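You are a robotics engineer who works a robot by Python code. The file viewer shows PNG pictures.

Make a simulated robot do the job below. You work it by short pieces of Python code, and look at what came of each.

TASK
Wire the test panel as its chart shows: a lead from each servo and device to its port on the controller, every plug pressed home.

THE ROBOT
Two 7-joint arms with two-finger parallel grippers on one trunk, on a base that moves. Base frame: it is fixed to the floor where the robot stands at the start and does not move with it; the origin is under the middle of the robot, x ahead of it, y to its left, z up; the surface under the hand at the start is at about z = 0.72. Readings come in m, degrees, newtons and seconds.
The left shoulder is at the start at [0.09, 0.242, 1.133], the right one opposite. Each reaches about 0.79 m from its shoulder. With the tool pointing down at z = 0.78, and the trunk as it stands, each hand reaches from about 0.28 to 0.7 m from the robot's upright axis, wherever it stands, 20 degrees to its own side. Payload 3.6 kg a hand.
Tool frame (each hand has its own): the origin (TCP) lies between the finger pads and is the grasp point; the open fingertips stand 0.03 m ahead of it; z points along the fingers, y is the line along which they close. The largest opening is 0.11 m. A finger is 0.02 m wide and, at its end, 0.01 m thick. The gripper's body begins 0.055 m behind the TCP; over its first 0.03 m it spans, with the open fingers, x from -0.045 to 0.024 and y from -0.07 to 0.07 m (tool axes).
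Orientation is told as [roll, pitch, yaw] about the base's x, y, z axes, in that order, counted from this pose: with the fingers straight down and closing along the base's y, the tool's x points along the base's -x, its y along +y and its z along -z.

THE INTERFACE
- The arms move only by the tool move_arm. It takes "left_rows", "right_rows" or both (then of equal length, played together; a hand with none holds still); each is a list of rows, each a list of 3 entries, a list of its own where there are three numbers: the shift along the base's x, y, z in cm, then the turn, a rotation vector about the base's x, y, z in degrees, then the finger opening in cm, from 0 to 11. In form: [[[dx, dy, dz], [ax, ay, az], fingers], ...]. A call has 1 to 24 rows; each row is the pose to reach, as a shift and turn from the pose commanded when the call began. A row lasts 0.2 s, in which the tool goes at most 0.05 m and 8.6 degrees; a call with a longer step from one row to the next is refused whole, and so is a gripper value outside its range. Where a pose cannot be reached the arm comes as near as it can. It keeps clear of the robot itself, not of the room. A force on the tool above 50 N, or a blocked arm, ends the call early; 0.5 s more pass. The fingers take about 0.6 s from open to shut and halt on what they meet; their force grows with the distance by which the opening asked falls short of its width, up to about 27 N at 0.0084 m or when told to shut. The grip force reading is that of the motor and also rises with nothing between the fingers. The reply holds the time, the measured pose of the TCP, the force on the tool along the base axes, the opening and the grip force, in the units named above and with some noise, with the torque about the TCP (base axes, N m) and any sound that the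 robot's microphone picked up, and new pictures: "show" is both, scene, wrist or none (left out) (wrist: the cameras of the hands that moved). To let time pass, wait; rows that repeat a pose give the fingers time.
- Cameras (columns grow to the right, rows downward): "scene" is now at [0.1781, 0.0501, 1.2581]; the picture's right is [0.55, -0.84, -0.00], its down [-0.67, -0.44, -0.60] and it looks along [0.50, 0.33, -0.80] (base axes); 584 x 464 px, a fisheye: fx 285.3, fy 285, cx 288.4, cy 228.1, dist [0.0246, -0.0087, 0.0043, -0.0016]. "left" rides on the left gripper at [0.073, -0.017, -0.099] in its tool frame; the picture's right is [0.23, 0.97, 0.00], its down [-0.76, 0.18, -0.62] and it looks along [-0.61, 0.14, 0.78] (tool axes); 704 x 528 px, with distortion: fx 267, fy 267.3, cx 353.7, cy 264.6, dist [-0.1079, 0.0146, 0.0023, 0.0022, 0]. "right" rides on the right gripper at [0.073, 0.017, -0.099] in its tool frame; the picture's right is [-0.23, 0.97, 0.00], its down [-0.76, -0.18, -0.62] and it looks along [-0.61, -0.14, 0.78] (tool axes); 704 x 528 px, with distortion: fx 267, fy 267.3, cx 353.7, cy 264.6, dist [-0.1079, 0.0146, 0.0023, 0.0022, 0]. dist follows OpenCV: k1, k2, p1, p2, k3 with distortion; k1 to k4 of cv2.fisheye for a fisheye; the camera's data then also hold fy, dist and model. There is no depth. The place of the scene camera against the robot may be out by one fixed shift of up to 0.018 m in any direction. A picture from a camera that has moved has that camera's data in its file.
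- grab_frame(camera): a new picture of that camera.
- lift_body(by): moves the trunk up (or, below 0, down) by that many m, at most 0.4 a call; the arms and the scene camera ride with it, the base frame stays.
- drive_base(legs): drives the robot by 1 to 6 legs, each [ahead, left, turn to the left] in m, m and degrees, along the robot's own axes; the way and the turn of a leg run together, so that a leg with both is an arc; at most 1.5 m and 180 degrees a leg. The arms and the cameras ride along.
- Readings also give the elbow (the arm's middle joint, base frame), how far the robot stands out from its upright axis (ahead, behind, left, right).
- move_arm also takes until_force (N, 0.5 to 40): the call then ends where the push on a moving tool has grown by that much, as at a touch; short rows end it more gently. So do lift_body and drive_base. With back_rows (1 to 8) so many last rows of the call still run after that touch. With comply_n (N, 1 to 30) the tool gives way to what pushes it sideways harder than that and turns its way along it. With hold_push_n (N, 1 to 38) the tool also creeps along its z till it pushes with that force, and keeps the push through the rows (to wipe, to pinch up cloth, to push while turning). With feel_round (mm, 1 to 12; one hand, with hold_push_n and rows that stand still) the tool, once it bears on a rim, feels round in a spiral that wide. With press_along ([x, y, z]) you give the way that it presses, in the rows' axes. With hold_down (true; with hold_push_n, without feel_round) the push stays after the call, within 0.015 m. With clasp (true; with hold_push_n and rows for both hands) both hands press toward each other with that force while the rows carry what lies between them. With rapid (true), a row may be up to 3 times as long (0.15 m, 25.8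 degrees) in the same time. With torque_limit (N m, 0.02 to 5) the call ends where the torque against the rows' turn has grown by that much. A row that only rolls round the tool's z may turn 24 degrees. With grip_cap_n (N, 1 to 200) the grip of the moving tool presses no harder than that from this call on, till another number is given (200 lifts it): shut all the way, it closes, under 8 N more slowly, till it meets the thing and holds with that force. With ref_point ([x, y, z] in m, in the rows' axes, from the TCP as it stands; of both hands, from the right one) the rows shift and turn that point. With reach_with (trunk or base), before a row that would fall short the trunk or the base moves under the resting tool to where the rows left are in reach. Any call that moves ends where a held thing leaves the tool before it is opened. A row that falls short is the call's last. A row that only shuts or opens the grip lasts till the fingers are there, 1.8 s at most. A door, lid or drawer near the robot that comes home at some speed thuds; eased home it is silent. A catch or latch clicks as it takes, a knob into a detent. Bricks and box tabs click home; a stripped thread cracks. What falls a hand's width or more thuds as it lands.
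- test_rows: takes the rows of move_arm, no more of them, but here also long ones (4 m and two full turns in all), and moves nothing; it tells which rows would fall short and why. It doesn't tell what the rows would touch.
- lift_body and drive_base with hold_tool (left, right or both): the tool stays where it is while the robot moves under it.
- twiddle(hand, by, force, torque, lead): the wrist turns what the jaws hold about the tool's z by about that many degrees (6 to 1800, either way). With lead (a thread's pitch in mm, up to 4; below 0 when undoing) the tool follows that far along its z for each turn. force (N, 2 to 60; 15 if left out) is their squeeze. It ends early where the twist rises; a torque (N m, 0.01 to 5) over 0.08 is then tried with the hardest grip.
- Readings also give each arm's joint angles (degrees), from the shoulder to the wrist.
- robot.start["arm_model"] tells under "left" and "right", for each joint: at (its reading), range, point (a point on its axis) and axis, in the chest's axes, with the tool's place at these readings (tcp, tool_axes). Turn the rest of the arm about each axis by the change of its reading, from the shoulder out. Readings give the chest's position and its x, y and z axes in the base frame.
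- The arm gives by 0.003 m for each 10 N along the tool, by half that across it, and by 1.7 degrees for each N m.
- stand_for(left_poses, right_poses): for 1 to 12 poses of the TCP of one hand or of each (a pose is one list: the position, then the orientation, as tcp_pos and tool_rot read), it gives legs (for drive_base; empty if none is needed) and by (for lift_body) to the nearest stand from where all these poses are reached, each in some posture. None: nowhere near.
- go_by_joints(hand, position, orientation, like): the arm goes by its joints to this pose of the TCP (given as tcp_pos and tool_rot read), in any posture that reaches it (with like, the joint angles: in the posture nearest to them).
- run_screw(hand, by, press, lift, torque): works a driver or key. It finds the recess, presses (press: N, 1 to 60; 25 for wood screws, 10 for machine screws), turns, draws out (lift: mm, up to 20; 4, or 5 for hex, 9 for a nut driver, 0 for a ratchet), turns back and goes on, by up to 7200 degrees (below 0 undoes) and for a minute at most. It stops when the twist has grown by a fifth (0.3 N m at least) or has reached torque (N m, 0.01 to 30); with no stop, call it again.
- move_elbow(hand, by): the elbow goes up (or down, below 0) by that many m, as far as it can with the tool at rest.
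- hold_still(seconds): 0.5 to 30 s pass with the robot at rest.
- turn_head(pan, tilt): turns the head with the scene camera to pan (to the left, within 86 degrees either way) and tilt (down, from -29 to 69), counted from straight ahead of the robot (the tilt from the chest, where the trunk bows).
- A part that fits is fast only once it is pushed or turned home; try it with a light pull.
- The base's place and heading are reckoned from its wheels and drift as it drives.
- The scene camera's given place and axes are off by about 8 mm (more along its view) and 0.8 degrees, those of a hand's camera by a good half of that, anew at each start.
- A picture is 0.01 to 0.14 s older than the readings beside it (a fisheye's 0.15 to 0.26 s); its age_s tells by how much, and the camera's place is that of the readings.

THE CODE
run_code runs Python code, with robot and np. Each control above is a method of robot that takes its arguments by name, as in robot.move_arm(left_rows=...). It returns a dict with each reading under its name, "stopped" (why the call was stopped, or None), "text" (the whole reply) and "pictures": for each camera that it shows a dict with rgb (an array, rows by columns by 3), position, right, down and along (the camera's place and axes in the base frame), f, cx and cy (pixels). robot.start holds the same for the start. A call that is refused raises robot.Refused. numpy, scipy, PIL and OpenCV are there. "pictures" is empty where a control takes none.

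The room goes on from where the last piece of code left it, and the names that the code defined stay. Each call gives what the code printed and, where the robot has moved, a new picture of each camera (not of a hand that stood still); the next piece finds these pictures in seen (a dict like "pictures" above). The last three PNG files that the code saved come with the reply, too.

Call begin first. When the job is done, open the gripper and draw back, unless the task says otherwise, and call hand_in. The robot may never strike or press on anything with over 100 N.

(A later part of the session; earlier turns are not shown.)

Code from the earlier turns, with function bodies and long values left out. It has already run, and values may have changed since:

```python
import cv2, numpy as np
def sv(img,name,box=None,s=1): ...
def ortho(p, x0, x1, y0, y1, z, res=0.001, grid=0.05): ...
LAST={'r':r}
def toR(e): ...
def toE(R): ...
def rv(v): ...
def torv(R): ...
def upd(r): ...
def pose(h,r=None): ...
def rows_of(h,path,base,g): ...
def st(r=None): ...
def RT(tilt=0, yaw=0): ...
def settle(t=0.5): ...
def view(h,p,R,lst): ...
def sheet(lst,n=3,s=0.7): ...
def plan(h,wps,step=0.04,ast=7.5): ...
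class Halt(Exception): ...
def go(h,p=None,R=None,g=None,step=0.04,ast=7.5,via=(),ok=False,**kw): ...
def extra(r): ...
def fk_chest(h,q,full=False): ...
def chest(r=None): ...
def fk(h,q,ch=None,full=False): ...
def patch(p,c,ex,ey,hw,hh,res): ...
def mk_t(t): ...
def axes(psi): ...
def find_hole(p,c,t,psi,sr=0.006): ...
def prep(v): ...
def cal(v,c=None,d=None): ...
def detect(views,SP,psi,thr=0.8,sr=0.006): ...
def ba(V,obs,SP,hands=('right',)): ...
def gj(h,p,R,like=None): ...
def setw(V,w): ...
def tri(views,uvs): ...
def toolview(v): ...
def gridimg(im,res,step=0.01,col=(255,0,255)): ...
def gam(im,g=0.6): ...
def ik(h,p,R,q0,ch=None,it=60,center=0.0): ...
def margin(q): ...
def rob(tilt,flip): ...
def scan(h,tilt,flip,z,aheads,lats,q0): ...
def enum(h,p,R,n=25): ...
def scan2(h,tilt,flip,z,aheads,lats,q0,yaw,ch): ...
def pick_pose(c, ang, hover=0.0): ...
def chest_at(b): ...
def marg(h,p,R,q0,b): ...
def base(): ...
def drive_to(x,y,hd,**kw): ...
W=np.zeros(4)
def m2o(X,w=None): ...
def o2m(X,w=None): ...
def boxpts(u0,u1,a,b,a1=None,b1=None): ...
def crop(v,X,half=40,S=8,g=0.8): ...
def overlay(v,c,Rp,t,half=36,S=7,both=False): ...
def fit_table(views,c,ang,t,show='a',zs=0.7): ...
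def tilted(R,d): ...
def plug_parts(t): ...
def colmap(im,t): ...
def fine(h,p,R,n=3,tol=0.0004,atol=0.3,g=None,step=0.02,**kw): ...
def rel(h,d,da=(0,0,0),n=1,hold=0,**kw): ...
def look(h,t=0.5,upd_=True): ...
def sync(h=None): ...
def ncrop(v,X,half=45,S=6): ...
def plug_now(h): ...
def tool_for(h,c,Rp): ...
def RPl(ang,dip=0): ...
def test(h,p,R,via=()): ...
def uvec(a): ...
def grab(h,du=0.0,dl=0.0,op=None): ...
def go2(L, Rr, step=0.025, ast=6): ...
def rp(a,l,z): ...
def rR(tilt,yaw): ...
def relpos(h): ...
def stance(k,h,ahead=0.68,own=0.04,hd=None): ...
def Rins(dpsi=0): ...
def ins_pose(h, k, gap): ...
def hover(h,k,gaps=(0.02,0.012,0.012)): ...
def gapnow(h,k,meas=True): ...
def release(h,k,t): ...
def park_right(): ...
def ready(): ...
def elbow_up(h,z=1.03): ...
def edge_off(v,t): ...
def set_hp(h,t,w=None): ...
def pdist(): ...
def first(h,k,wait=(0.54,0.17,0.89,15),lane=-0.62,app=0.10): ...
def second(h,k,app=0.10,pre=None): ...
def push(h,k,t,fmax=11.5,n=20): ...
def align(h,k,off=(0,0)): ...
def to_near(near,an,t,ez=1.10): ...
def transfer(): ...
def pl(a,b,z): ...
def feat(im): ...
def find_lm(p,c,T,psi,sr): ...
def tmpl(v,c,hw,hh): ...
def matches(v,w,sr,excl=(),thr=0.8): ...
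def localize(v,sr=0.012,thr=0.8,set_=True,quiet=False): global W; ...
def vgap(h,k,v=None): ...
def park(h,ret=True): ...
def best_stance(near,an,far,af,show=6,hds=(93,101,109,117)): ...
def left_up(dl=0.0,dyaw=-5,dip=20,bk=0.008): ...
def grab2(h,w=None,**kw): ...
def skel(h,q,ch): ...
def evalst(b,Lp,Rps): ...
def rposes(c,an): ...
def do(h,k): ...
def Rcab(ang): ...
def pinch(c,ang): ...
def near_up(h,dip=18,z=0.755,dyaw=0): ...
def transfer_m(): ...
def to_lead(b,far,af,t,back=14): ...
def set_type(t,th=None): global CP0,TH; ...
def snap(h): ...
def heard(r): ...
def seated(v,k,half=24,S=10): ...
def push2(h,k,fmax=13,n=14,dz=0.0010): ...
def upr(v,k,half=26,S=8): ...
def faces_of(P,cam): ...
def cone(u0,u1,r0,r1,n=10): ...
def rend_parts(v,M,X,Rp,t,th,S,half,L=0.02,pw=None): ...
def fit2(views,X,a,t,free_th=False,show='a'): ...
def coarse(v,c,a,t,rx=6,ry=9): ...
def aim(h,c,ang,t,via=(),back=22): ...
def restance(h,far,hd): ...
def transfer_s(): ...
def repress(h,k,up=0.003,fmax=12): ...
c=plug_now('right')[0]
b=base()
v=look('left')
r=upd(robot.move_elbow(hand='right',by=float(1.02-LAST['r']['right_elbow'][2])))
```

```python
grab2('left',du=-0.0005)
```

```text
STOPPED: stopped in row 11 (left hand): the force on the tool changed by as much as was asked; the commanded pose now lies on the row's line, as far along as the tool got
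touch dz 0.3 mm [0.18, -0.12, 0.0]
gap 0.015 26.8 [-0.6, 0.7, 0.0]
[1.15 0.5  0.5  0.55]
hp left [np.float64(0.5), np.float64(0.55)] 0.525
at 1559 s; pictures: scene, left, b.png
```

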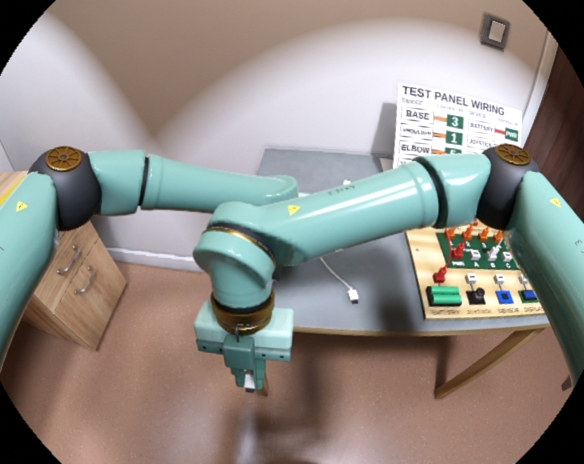

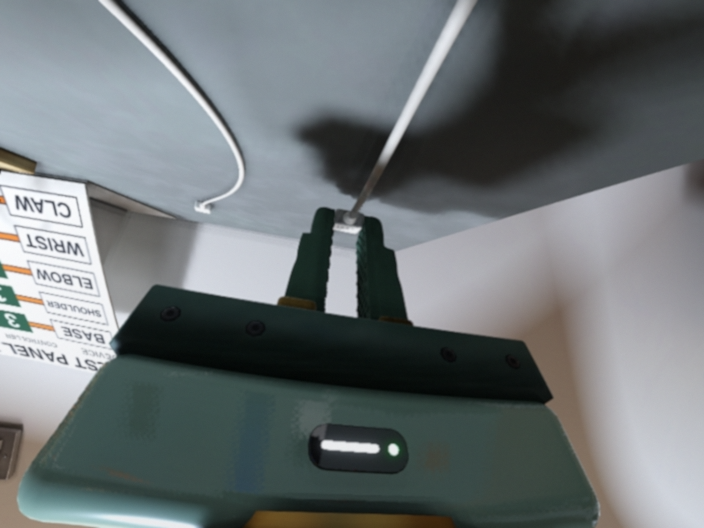

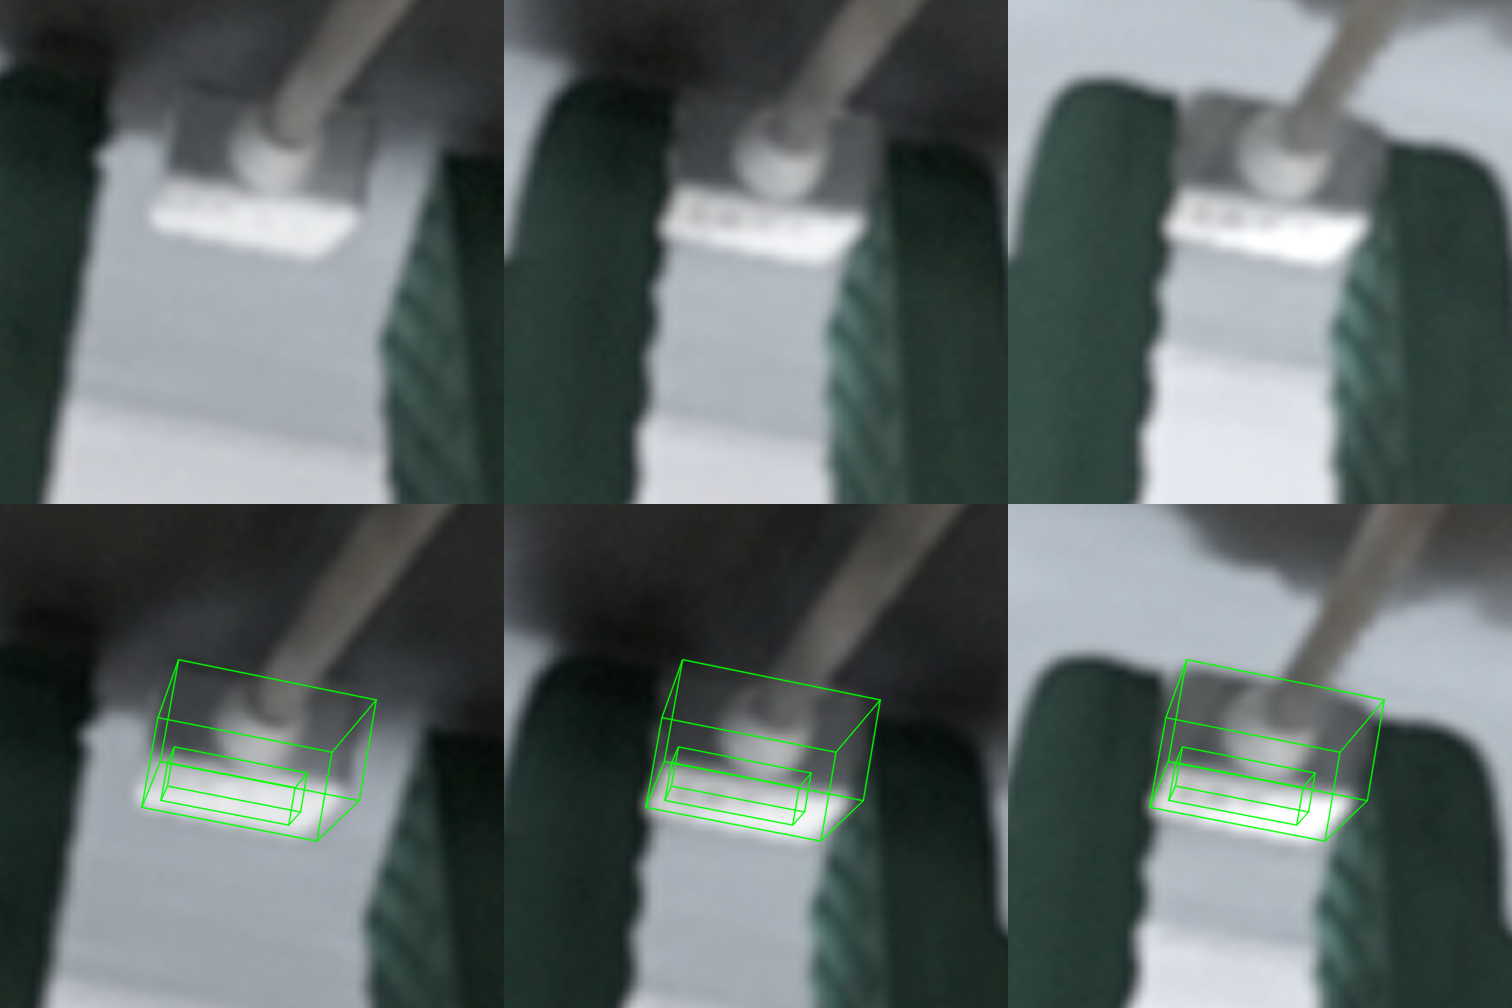

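```python
set_hp('left','w',0.3)
transfer_s()
first('left','A',lane=-0.64,wait=(0.53,0.16,0.89,15))
for h in ('left','right'): print(h,edge_off(snap(h),'w'),edge_off(snap(h),'w'))
```

```text
hp left [np.float64(0.5), np.float64(0.55)] 0.3
drive [0.8323, -0.6482, 86.4] 
drive [0.8297, -0.577, 86.4] 
loc [-38.7   1.4  -0.4   2.4] [0.06 0.03] n 18 med 0.07 max 0.6
loc [-38.8   0.5   0.6   2.5] [-0.15 -0.03] n 21 med 0.08 max 0.3
loc [-39.9   2.7   0.4   2.6] [ 0.04 -0.01] n 16 med 0.07 max 0.3
0.2586689867790708 [115.0, 14.9, -111.3, 92.9, -152.3, 78.2, 72.0] [-0.14, 0.29, 0.05]
left [np.float64(0.05), np.float64(0.55)] [np.float64(0.05), np.float64(0.55)]
right [np.float64(-0.45), np.float64(-2.1)] [np.float64(-0.45), np.float64(-2.1)]
at 1586 s; pictures: scene, right, left, a.png
```

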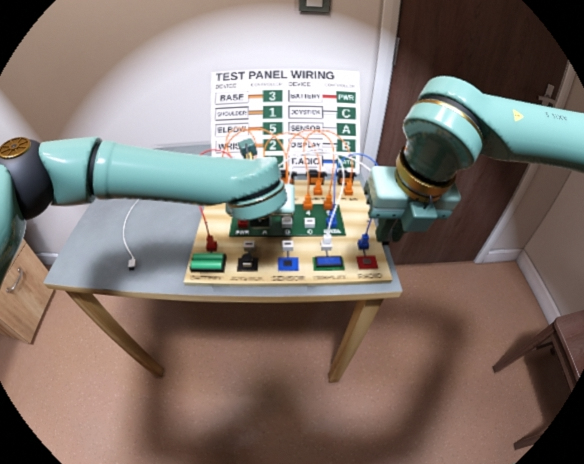

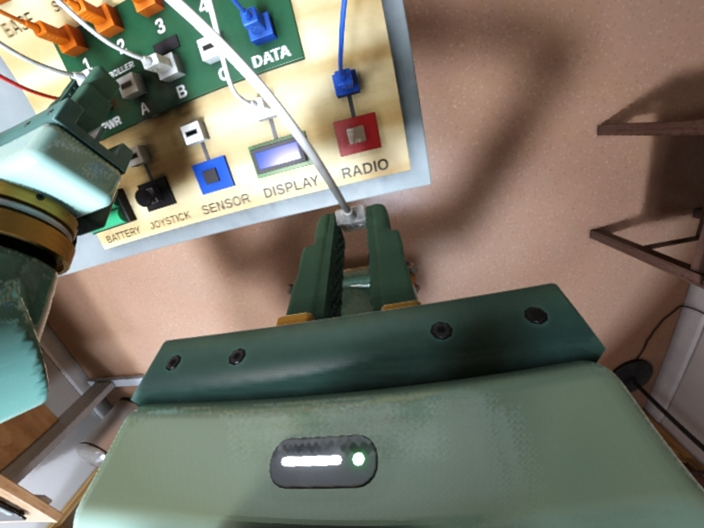

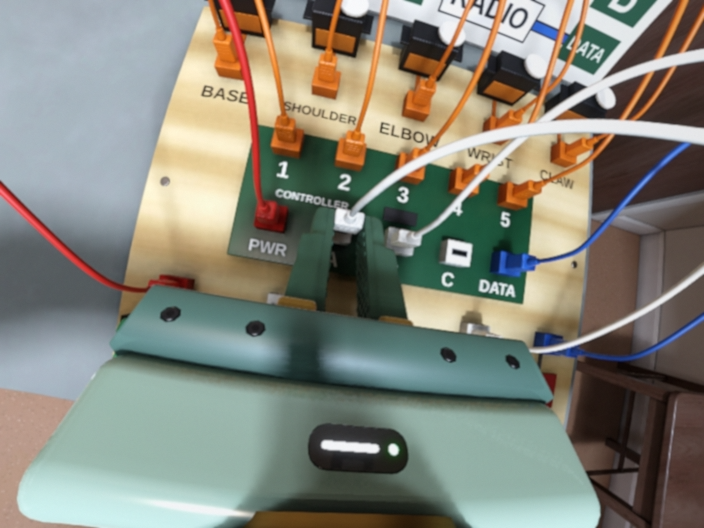

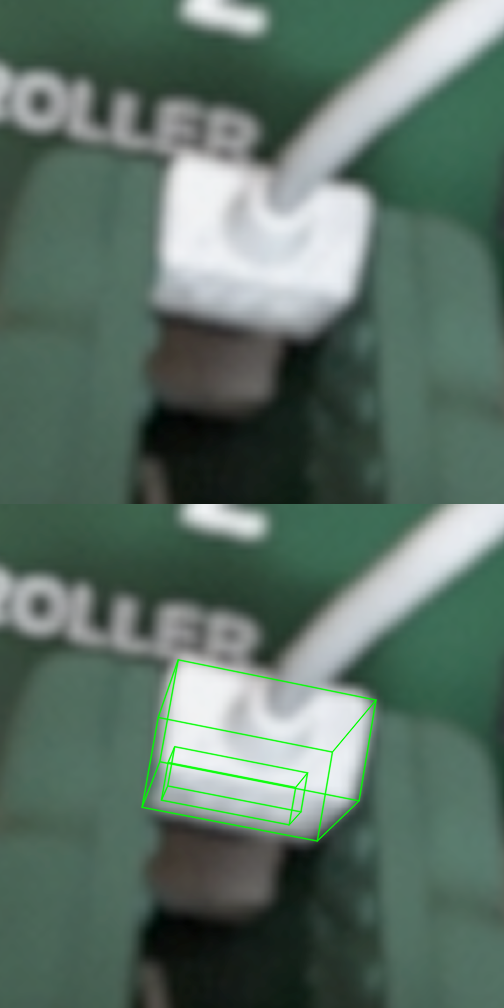

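```python
align('left','A'); ok=push('left','A','w',fmax=11.5)
```

```text
loc [-38.4   1.3   0.3   2.3] [0.06 0.14] n 16 med 0.08 max 0.5
vgap [ 0.9  0.3 10.9] 16
vgap [-0.4 -0.3 11.1] 16
vgap [-0.3  0.3 10.2] 16
vgap [-0.3 -0.1 10.4] 16
STOPPED: stopped in row 3 (left hand): the force on the tool changed by as much as was asked; the commanded pose now lies on the row's line, as far along as the tool got
touch [0.21 0.18 0.01] [-0.1  0.6  9.8] []
0.5N@9.2 0.8N@8.5 2.4N@7.5 5.3N@7.3 7.2N@7.1 5.9N@5.3 7.2N@4.9 5.1N@2.6* 6.9N@1.2 8.1N@1.2 10.2N@1.1 12.2N@1.1
ok True ['heard: snap'] [-0.68 -2.   12.16] [-0.1 -0.2  1.1]
at 1605 s; pictures: scene, left, a.png
```

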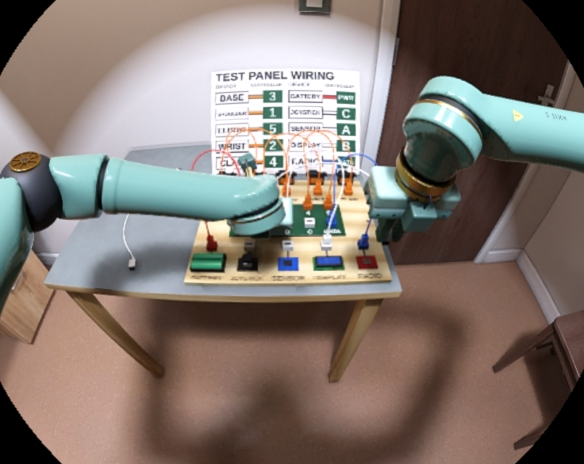

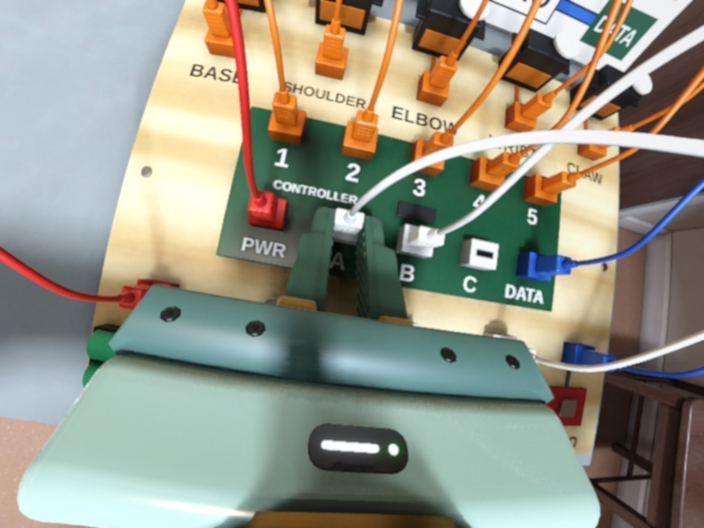

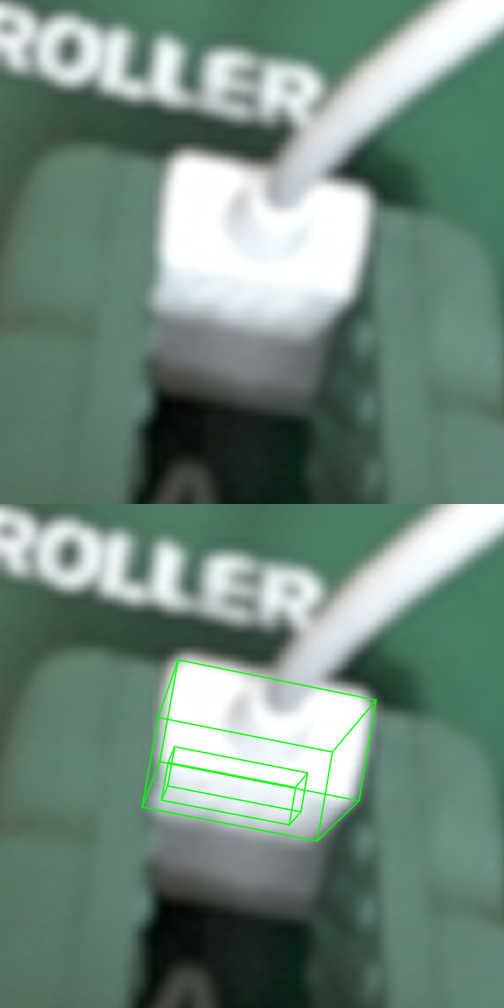

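```python
release('left','A','w'); park('left')
second('right','SENSOR',pre=(0.55,0.04,0.88,25))
print(edge_off(snap('right'),'w'))
```

```text
unloaded [0.41, -1.21, 1.82]
open 0.0249 [-0.29, -0.38, 0.18] .0]
.0]
drive [0.8043, -0.6274, 86.4] 
loc [-38.1   0.3  -0.4   2.5] [ 0.16 -0.05] n 8 med 0.09 max 0.4
loc [-38.9  -0.5  -0.5   2.6] [-0.01 -0.07] n 15 med 0.07 max 0.4
loc [-37.9   0.3   0.6   2.5] [0.04 0.07] n 18 med 0.08 max 0.4
[115.9, 13.4, -113.2, 93.3, -151.5, 76.6, 74.1] [0.05, 0.17, -0.23]
[np.float64(-0.35), np.float64(0.65)]
at 1626 s; pictures: scene, right, left, a.png
```

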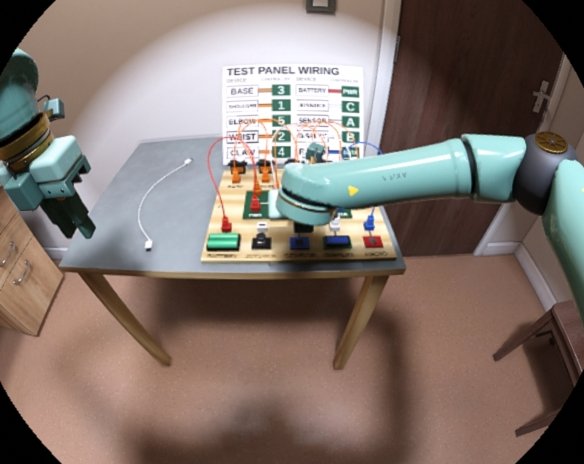

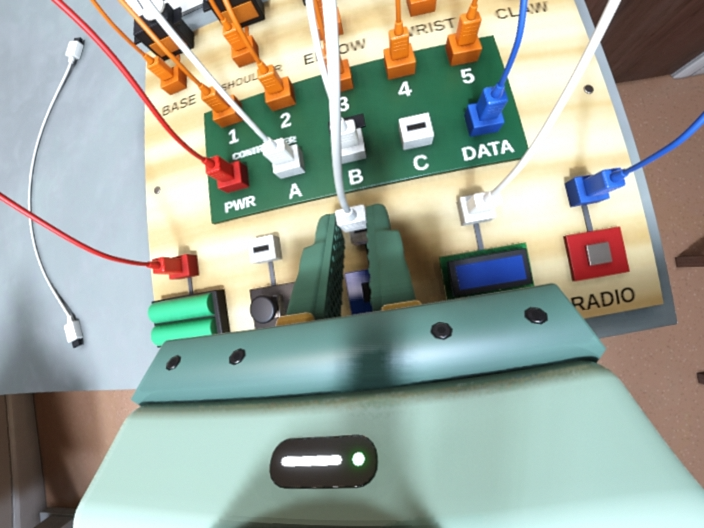

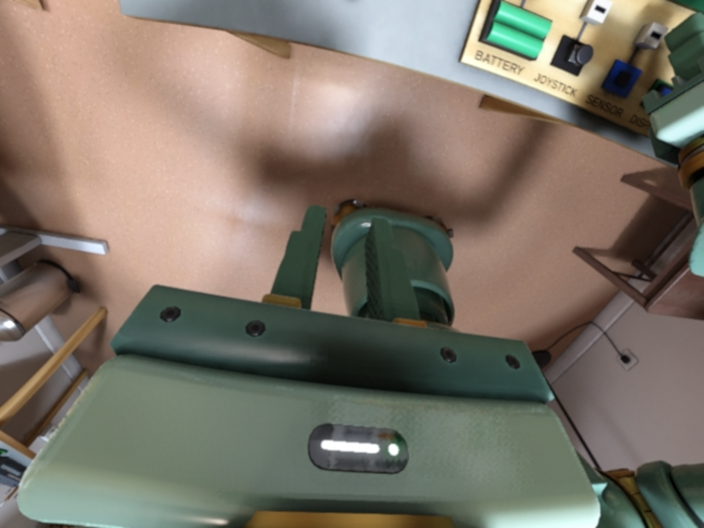

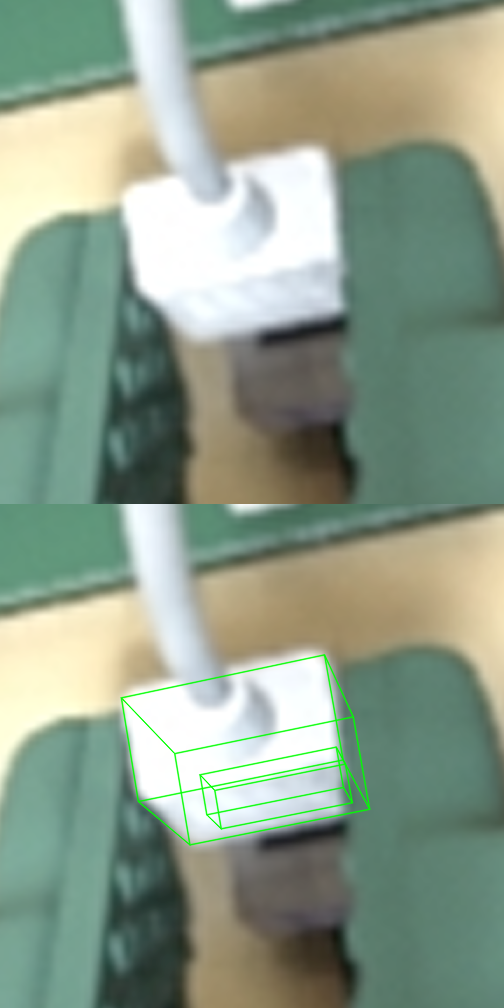

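```python
align('right','SENSOR'); ok=push('right','SENSOR','w',fmax=11.5)
```

```text
loc [-38.6   0.4   0.8   2.7] [0.01 0.17] n 16 med 0.08 max 0.5
vgap [ 0.2  1.  11.6] 15
vgap [ 0.   0.5 11.9] 16
vgap [ 0.1  0.5 11.9] 16
vgap [-0.1 -0.2 11.5] 16
STOPPED: stopped in row 10 (right hand): the force on the tool changed by as much as was asked; the commanded pose now lies on the row's line, as far along as the tool got
touch [ 0.69 -1.69  1.64] [-1.   0.2  6.5] []
1.6N@6.5 3.0N@6.2 5.2N@5.9 4.1N@4.5 4.4N@4.5 6.0N@3.7 4.8N@1.5 5.4N@0.3* 6.3N@-0.1 8.9N@-0.2 10.9N@-0.2 12.3N@-0.2
ok True ['heard: snap'] [-0.1   0.18 12.3 ] [-0.3 -0.2 -0.2]
at 1646 s; pictures: scene, right, a.png
```

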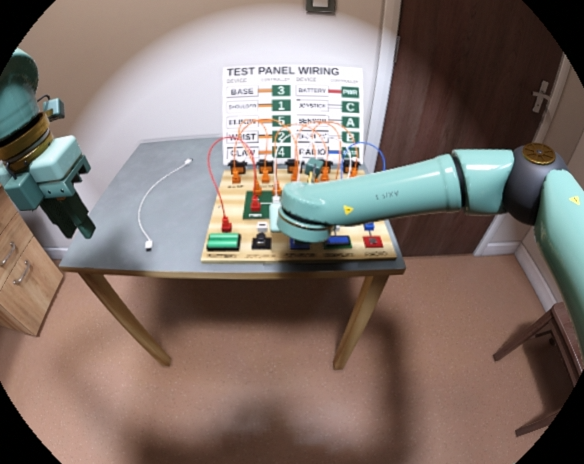

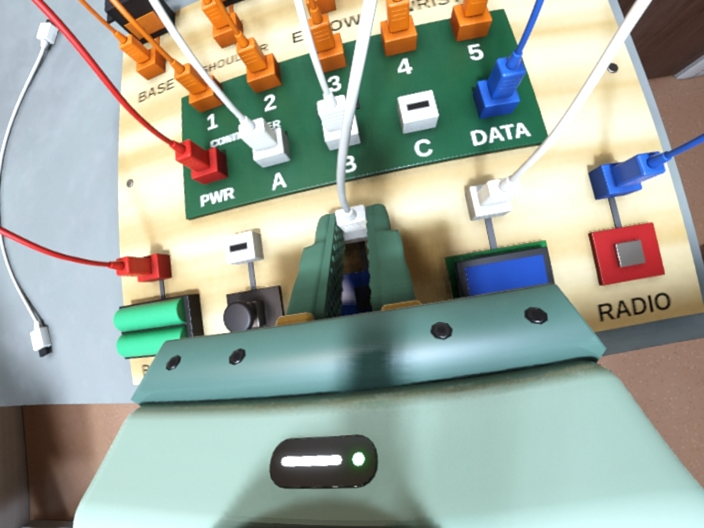

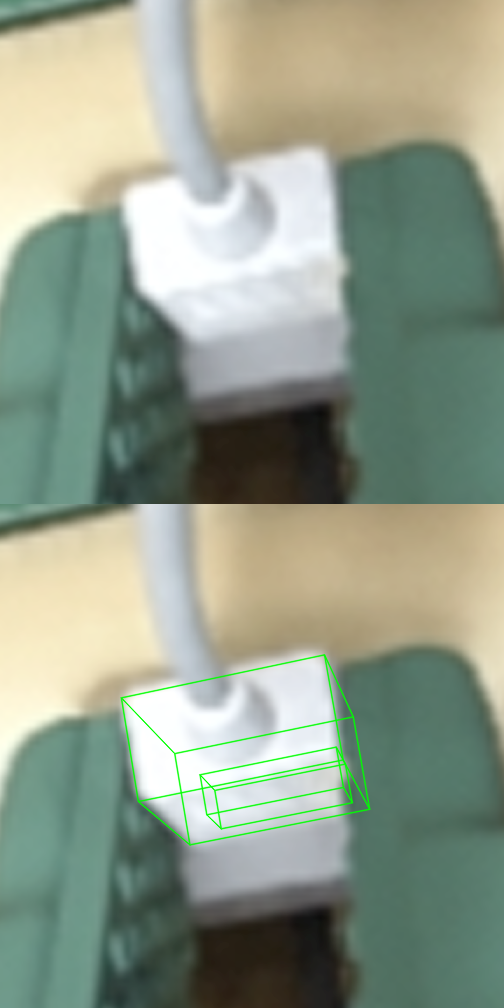

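```python
repress('right','SENSOR',fmax=11)
release('right','SENSOR','w'); park('right')
```

```text
regrip 0.015 [-0.32 -0.66  1.76] [ 0.1 -0.1  3.5] []
2.2N@3.5 4.0N@3.5 6.2N@3.5 8.2N@3.4 10.0N@3.4 11.6N@3.4 [ 0.94 -1.97 11.64]
unloaded [2.14, 1.0, 1.82]
open 0.0249 [0.61, 0.1, 0.2] 0.0]
0.0]
at 1674 s; pictures: scene, right
```

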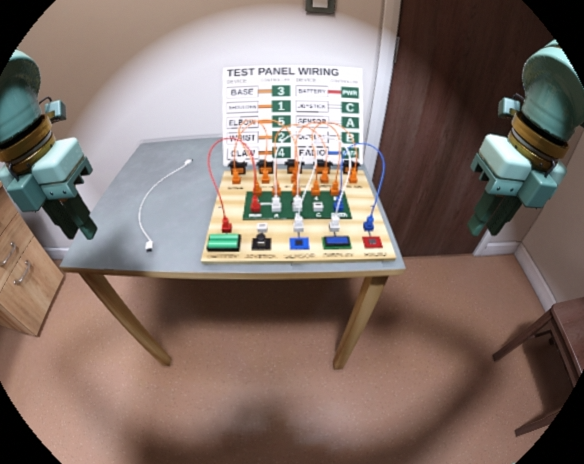

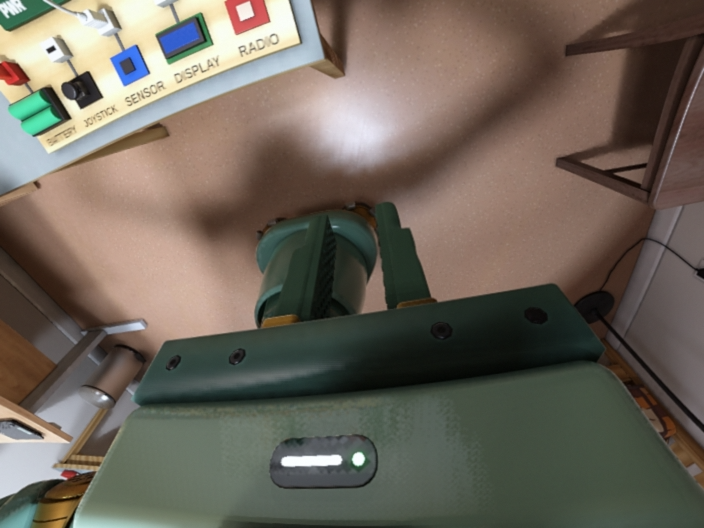

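```python
go2([(rp(0.46,0.20,0.97),rR(0,180)),(rp(0.43,0.12,0.95),rR(-10,180))],[(rp(0.46,-0.28,1.0),rR(0,-95)),(rp(0.42,-0.30,1.02),rR(0,-20))],step=0.04,ast=8)
b=m2o([0.60,-0.345,0]); drive_to(b[0],base()[1],94+W[3]); drive_to(b[0],b[1],94+W[3])
v=look('left'); localize(v); print(LAST['r']['chest position'],base())
sv(ortho(v,0.45,0.65,-0.04,0.16,0.724,0.0004,0.02),'a')
```

```text
drive [0.5886, -0.6263, 96.5] 
drive [0.5816, -0.3445, 96.4] 
loc [-38.9   3.    0.3   2.5] [-0.09 -0.11] n 7 med 0.14 max 0.6
[0.5698, -0.2323, 1.031] [ 0.5816 -0.3446 96.4   ]
at 1688 s; pictures: scene, right, left, a.png
```

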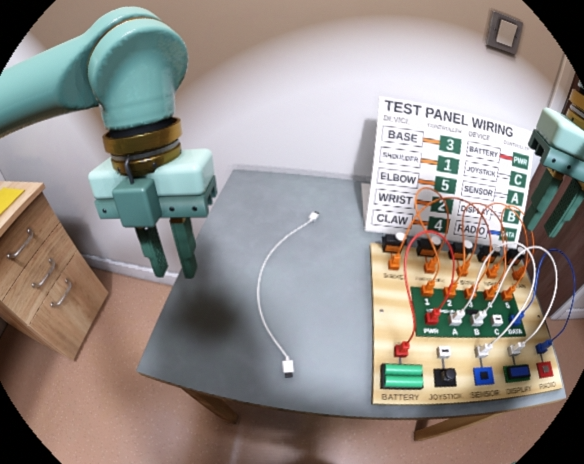

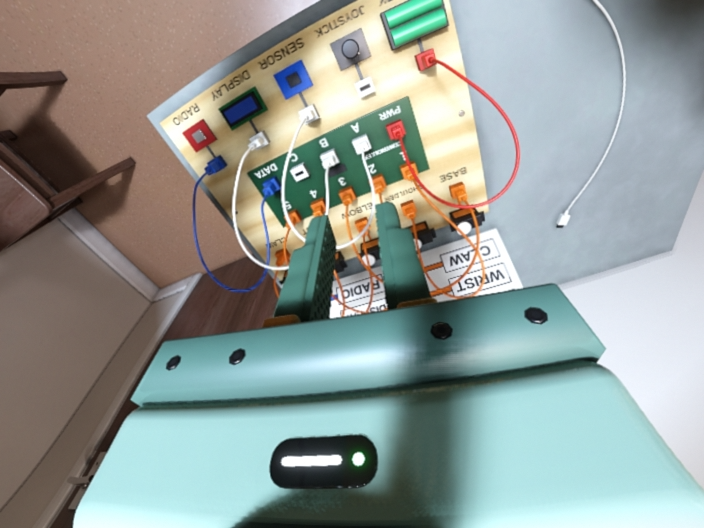

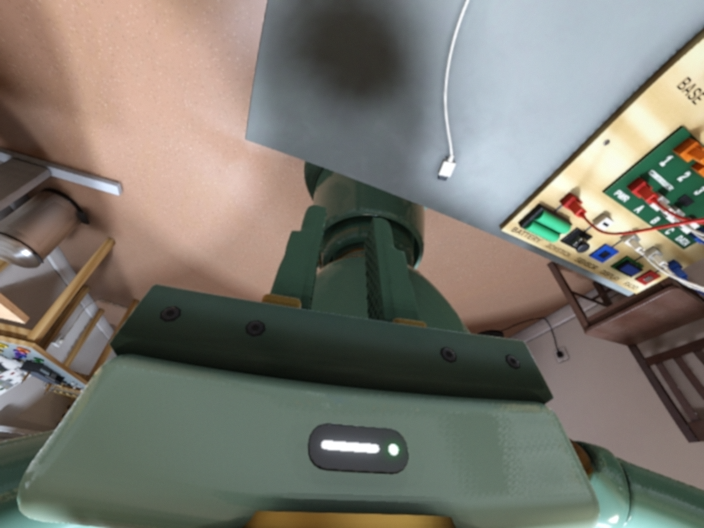

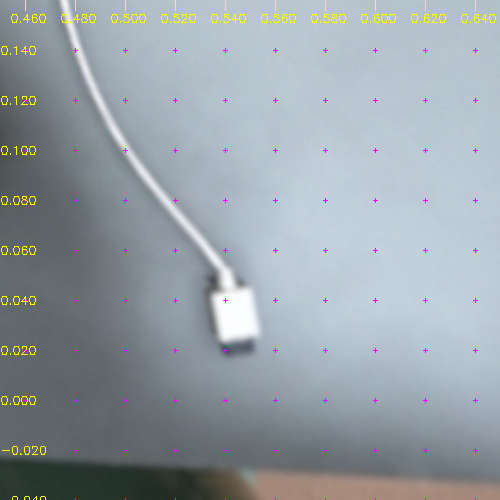

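```python
X,a=aim('left',np.array([0.543,0.0345]),-82.0,'w')
```

```text
fit2 [0.5436 0.0361 0.724 ] ang -79.7 th 0.0080 res 0.051 [ 0.5734  0.0812 -0.0181  0.7521]
fit2 [0.5435 0.0351 0.723 ] ang -79.9 th 0.0080 res 0.127 [-0.0761 -1.0172 -0.9794 -0.0372]
[100.1, 10.3, -101.0, 83.2, -85.2, 108.1, 38.1]
at 1693 s; pictures: scene, left, a.png
```

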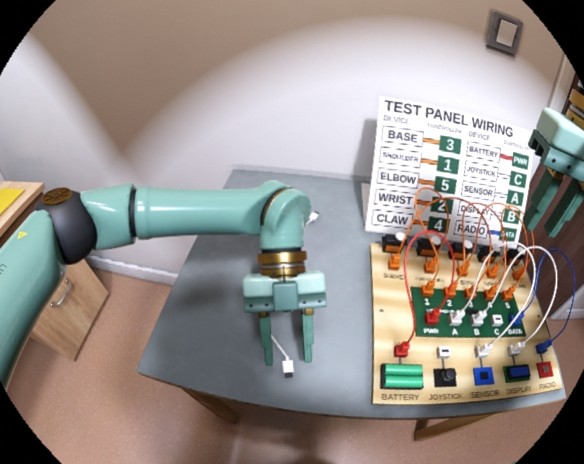

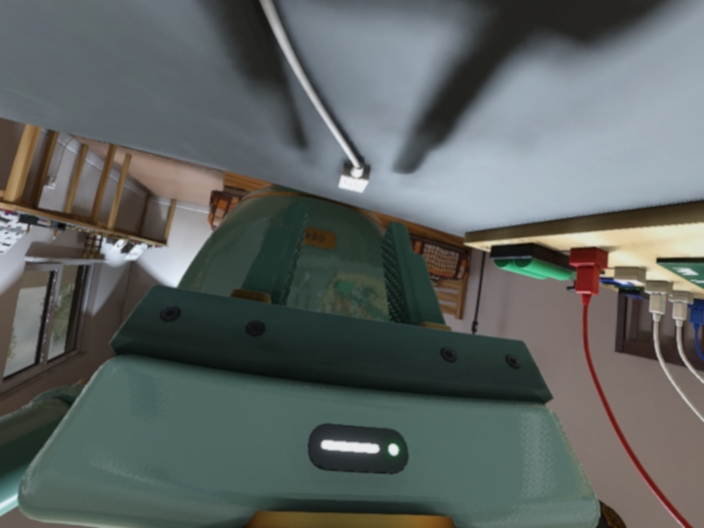

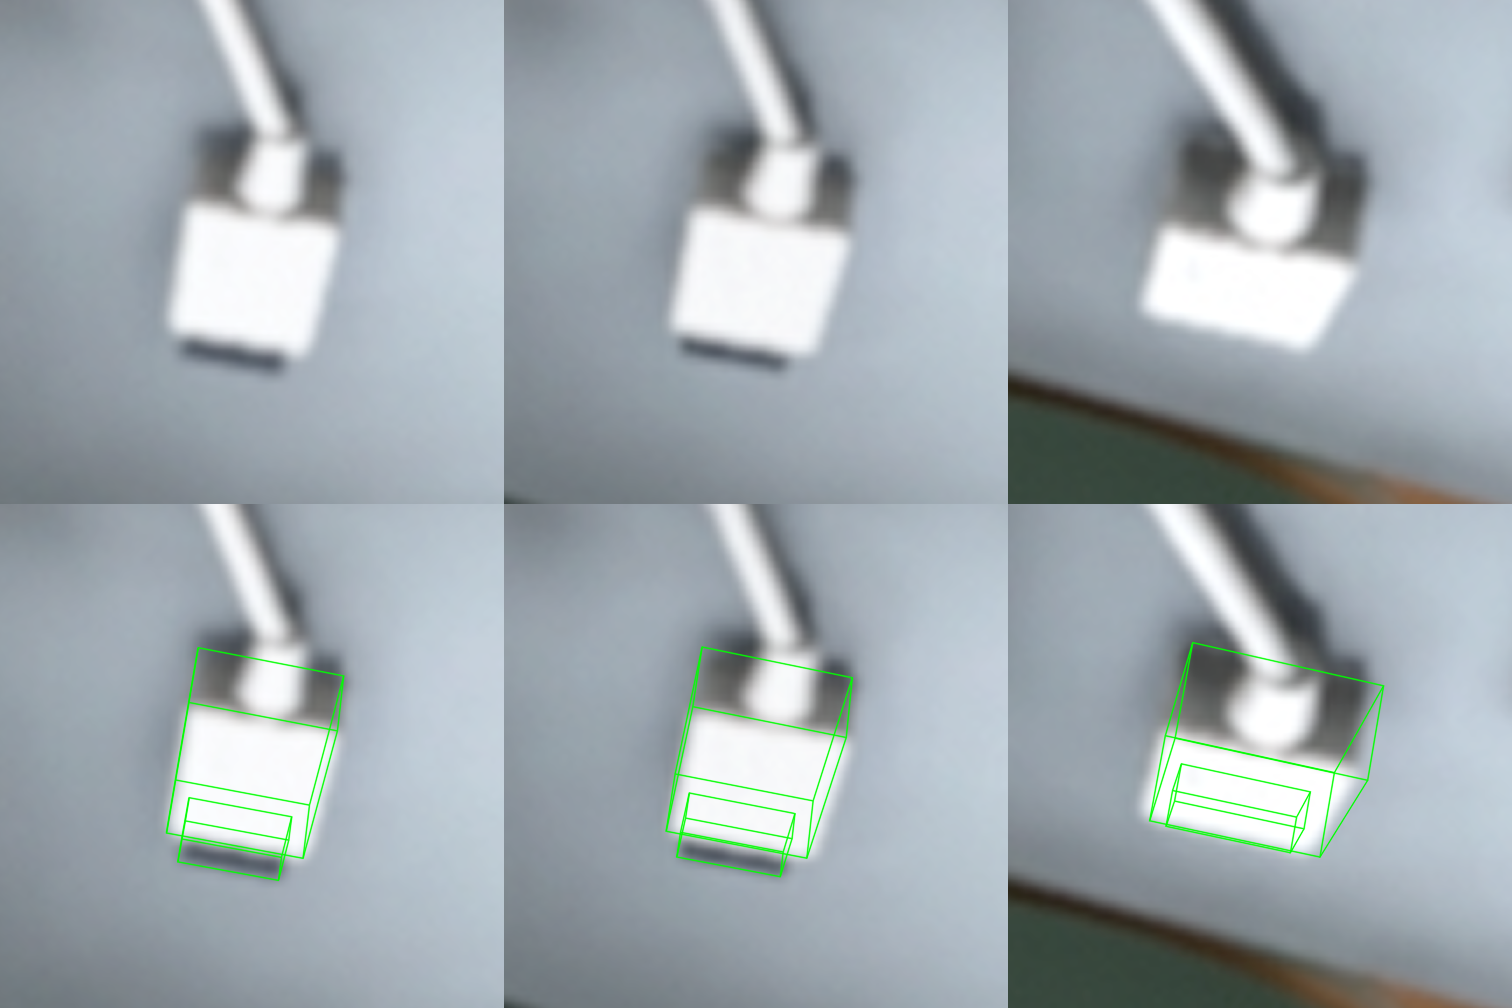

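```python
grab2('left',du=-0.002)
```

```text
STOPPED: stopped in row 10 (left hand): the force on the tool changed by as much as was asked; the commanded pose now lies on the row's line, as far along as the tool got
touch dz 1.3 mm [-0.06, -0.08, 0.08]
gap 0.0151 26.7 [0.6, -0.3, 0.8]
[2.05 1.45 1.6  1.15]
hp left [np.float64(1.6), np.float64(1.15)] 1.525
at 1702 s; pictures: scene, left, b.png
```

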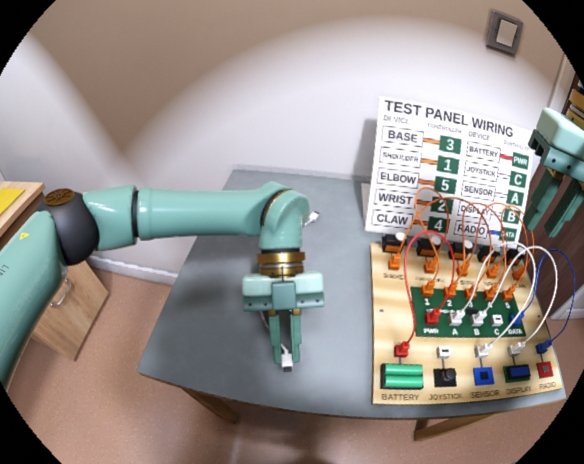

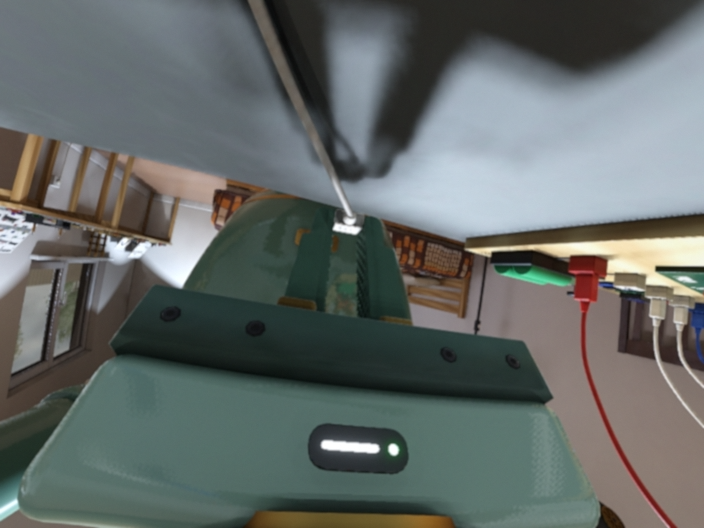

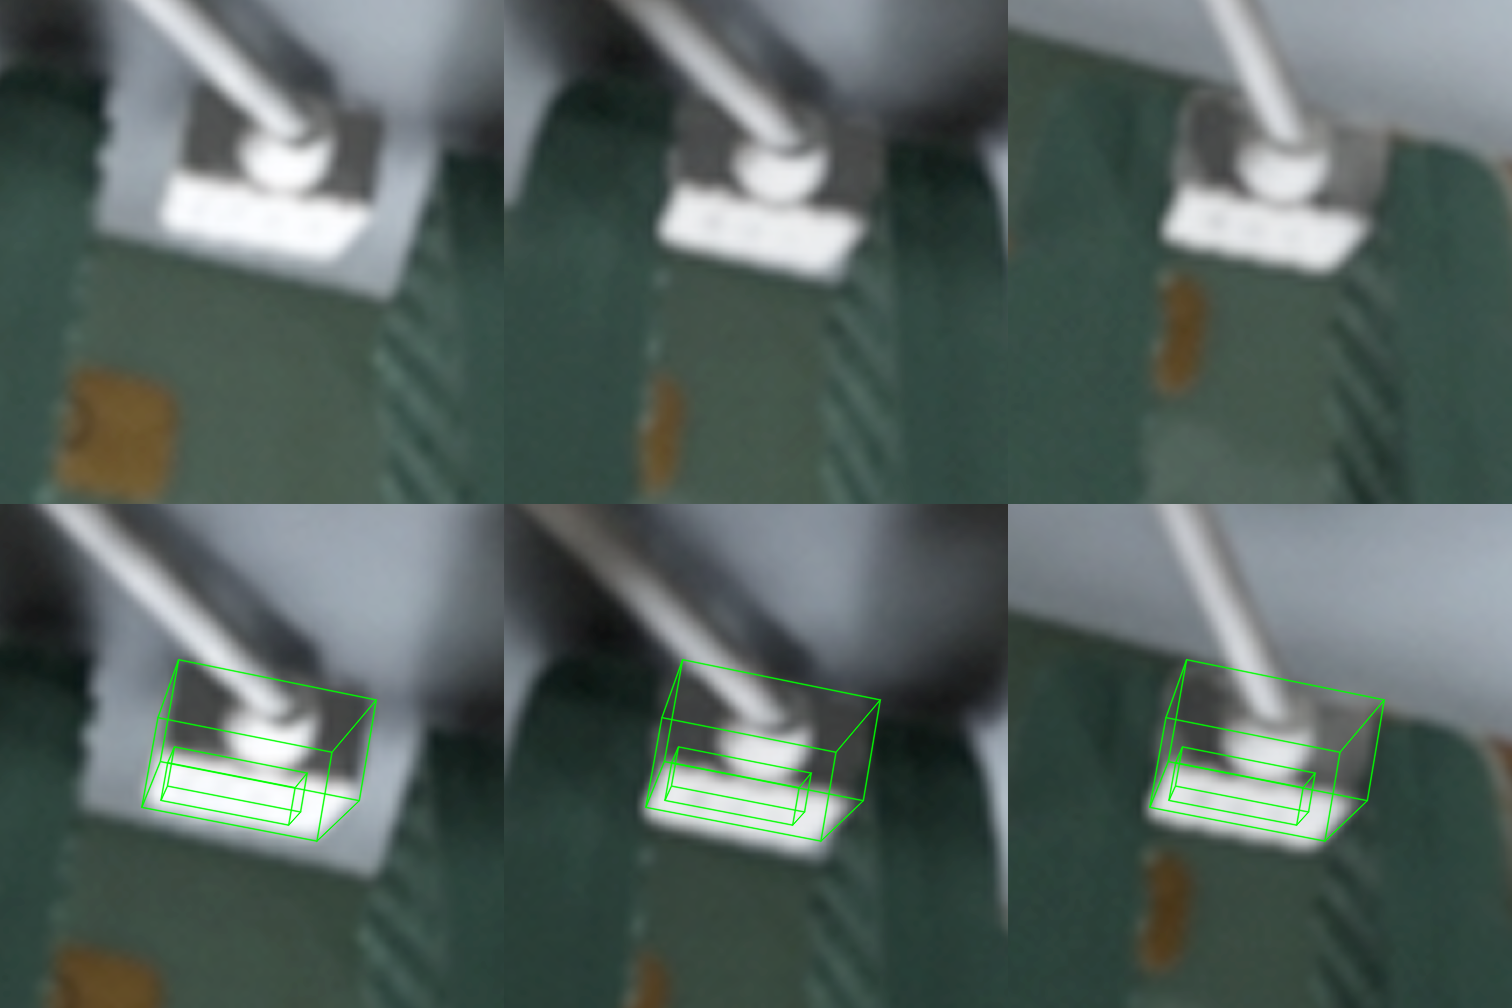

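```python
set_hp('left','w',0.45)
near_up('left',10,0.752,-10)
b=base(); drive_to(b[0]-0.07,b[1]-0.21,b[2])
c=plug_now('left')[0]; print(c,base(),relpos('left'))
v=look('right'); localize(v)
sv(ortho(v,0.35,0.75,-0.1,0.45,0.724,0.0007,0.05),'a')
```

```text
hp left [np.float64(1.6), np.float64(1.15)] 0.45
drive [0.51, -0.5566, 95.4] 
[ 0.4752 -0.1736  0.7522] [ 0.5101 -0.5562 95.4   ] [ 0.3998 -0.0032  0.7779]
loc [-38.2   1.2   0.1   2.5] [-0.03 -0.  ] n 4 med 0.13 max 0.2
at 1706 s; pictures: scene, right, left, a.png
```

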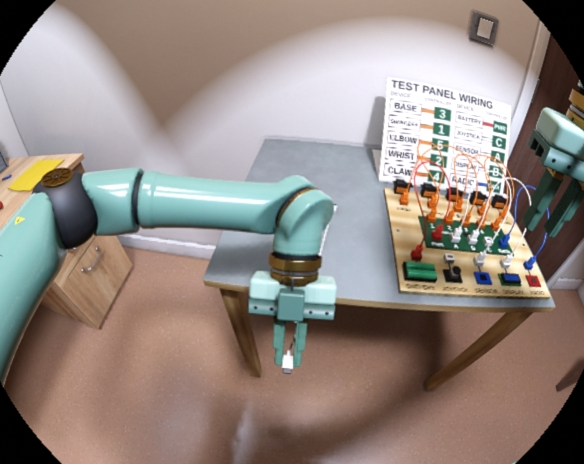

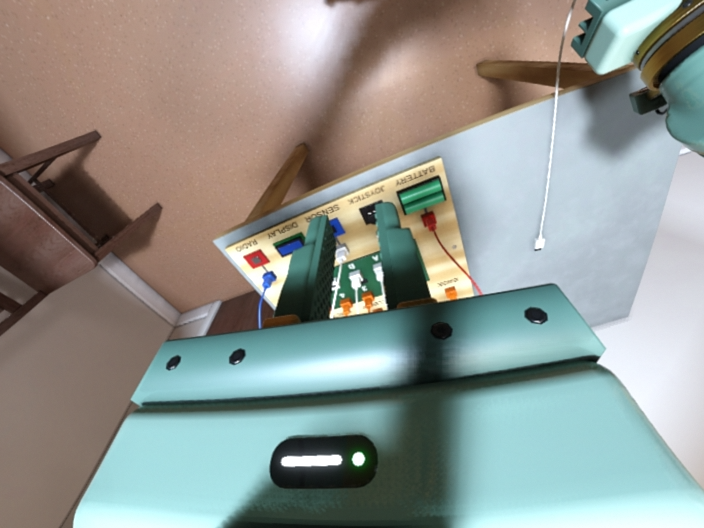

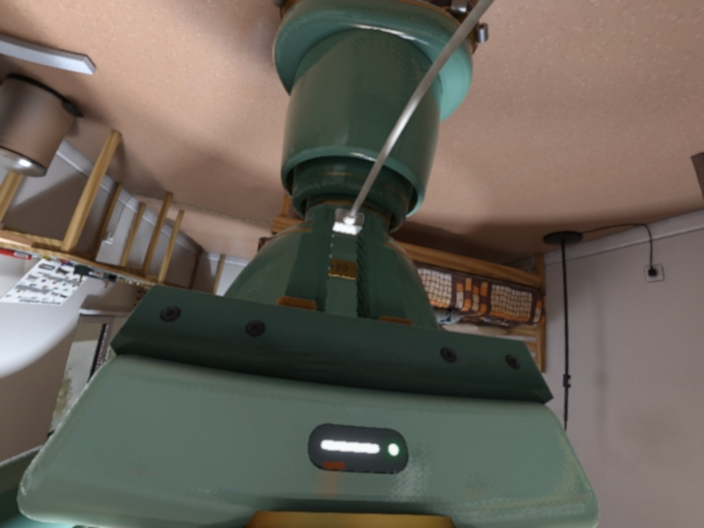

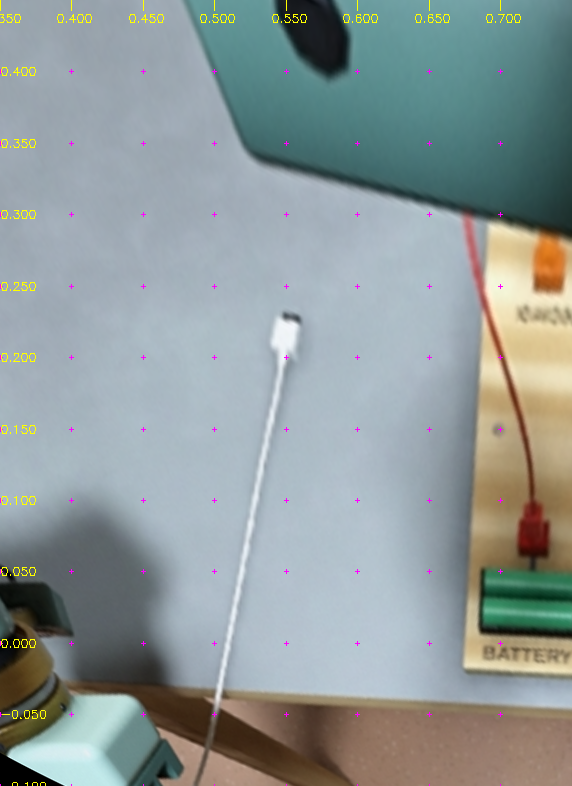

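```python
go('left',*tool_for('left',[c[0],c[1]+0.003,0.75],RPl(-102,28)),step=0.01,ast=4)
restance('left',(0.550,0.213),72.5)
go('right',rp(0.60,-0.15,0.96),rR(15,0),g=4.5)
v=look('right'); localize(v)
sv(ortho(v,0.45,0.70,0.1,0.32,0.724,0.0005,0.02),'a')
```

```text
drive [0.5112, -0.5559, 73.6] 
drive [0.3315, -0.4972, 72.3] 
[ 0.3596 -0.0312  0.7777] [104.0, 8.6, -97.9, 107.4, -105.3, 93.5, 74.0] [ 0.4689 -0.171   0.7484]
loc [-46.5   7.6   0.    2.9] [-0.03 -0.02] n 10 med 0.10 max 0.3
at 1720 s; pictures: scene, right, left, a.png
```

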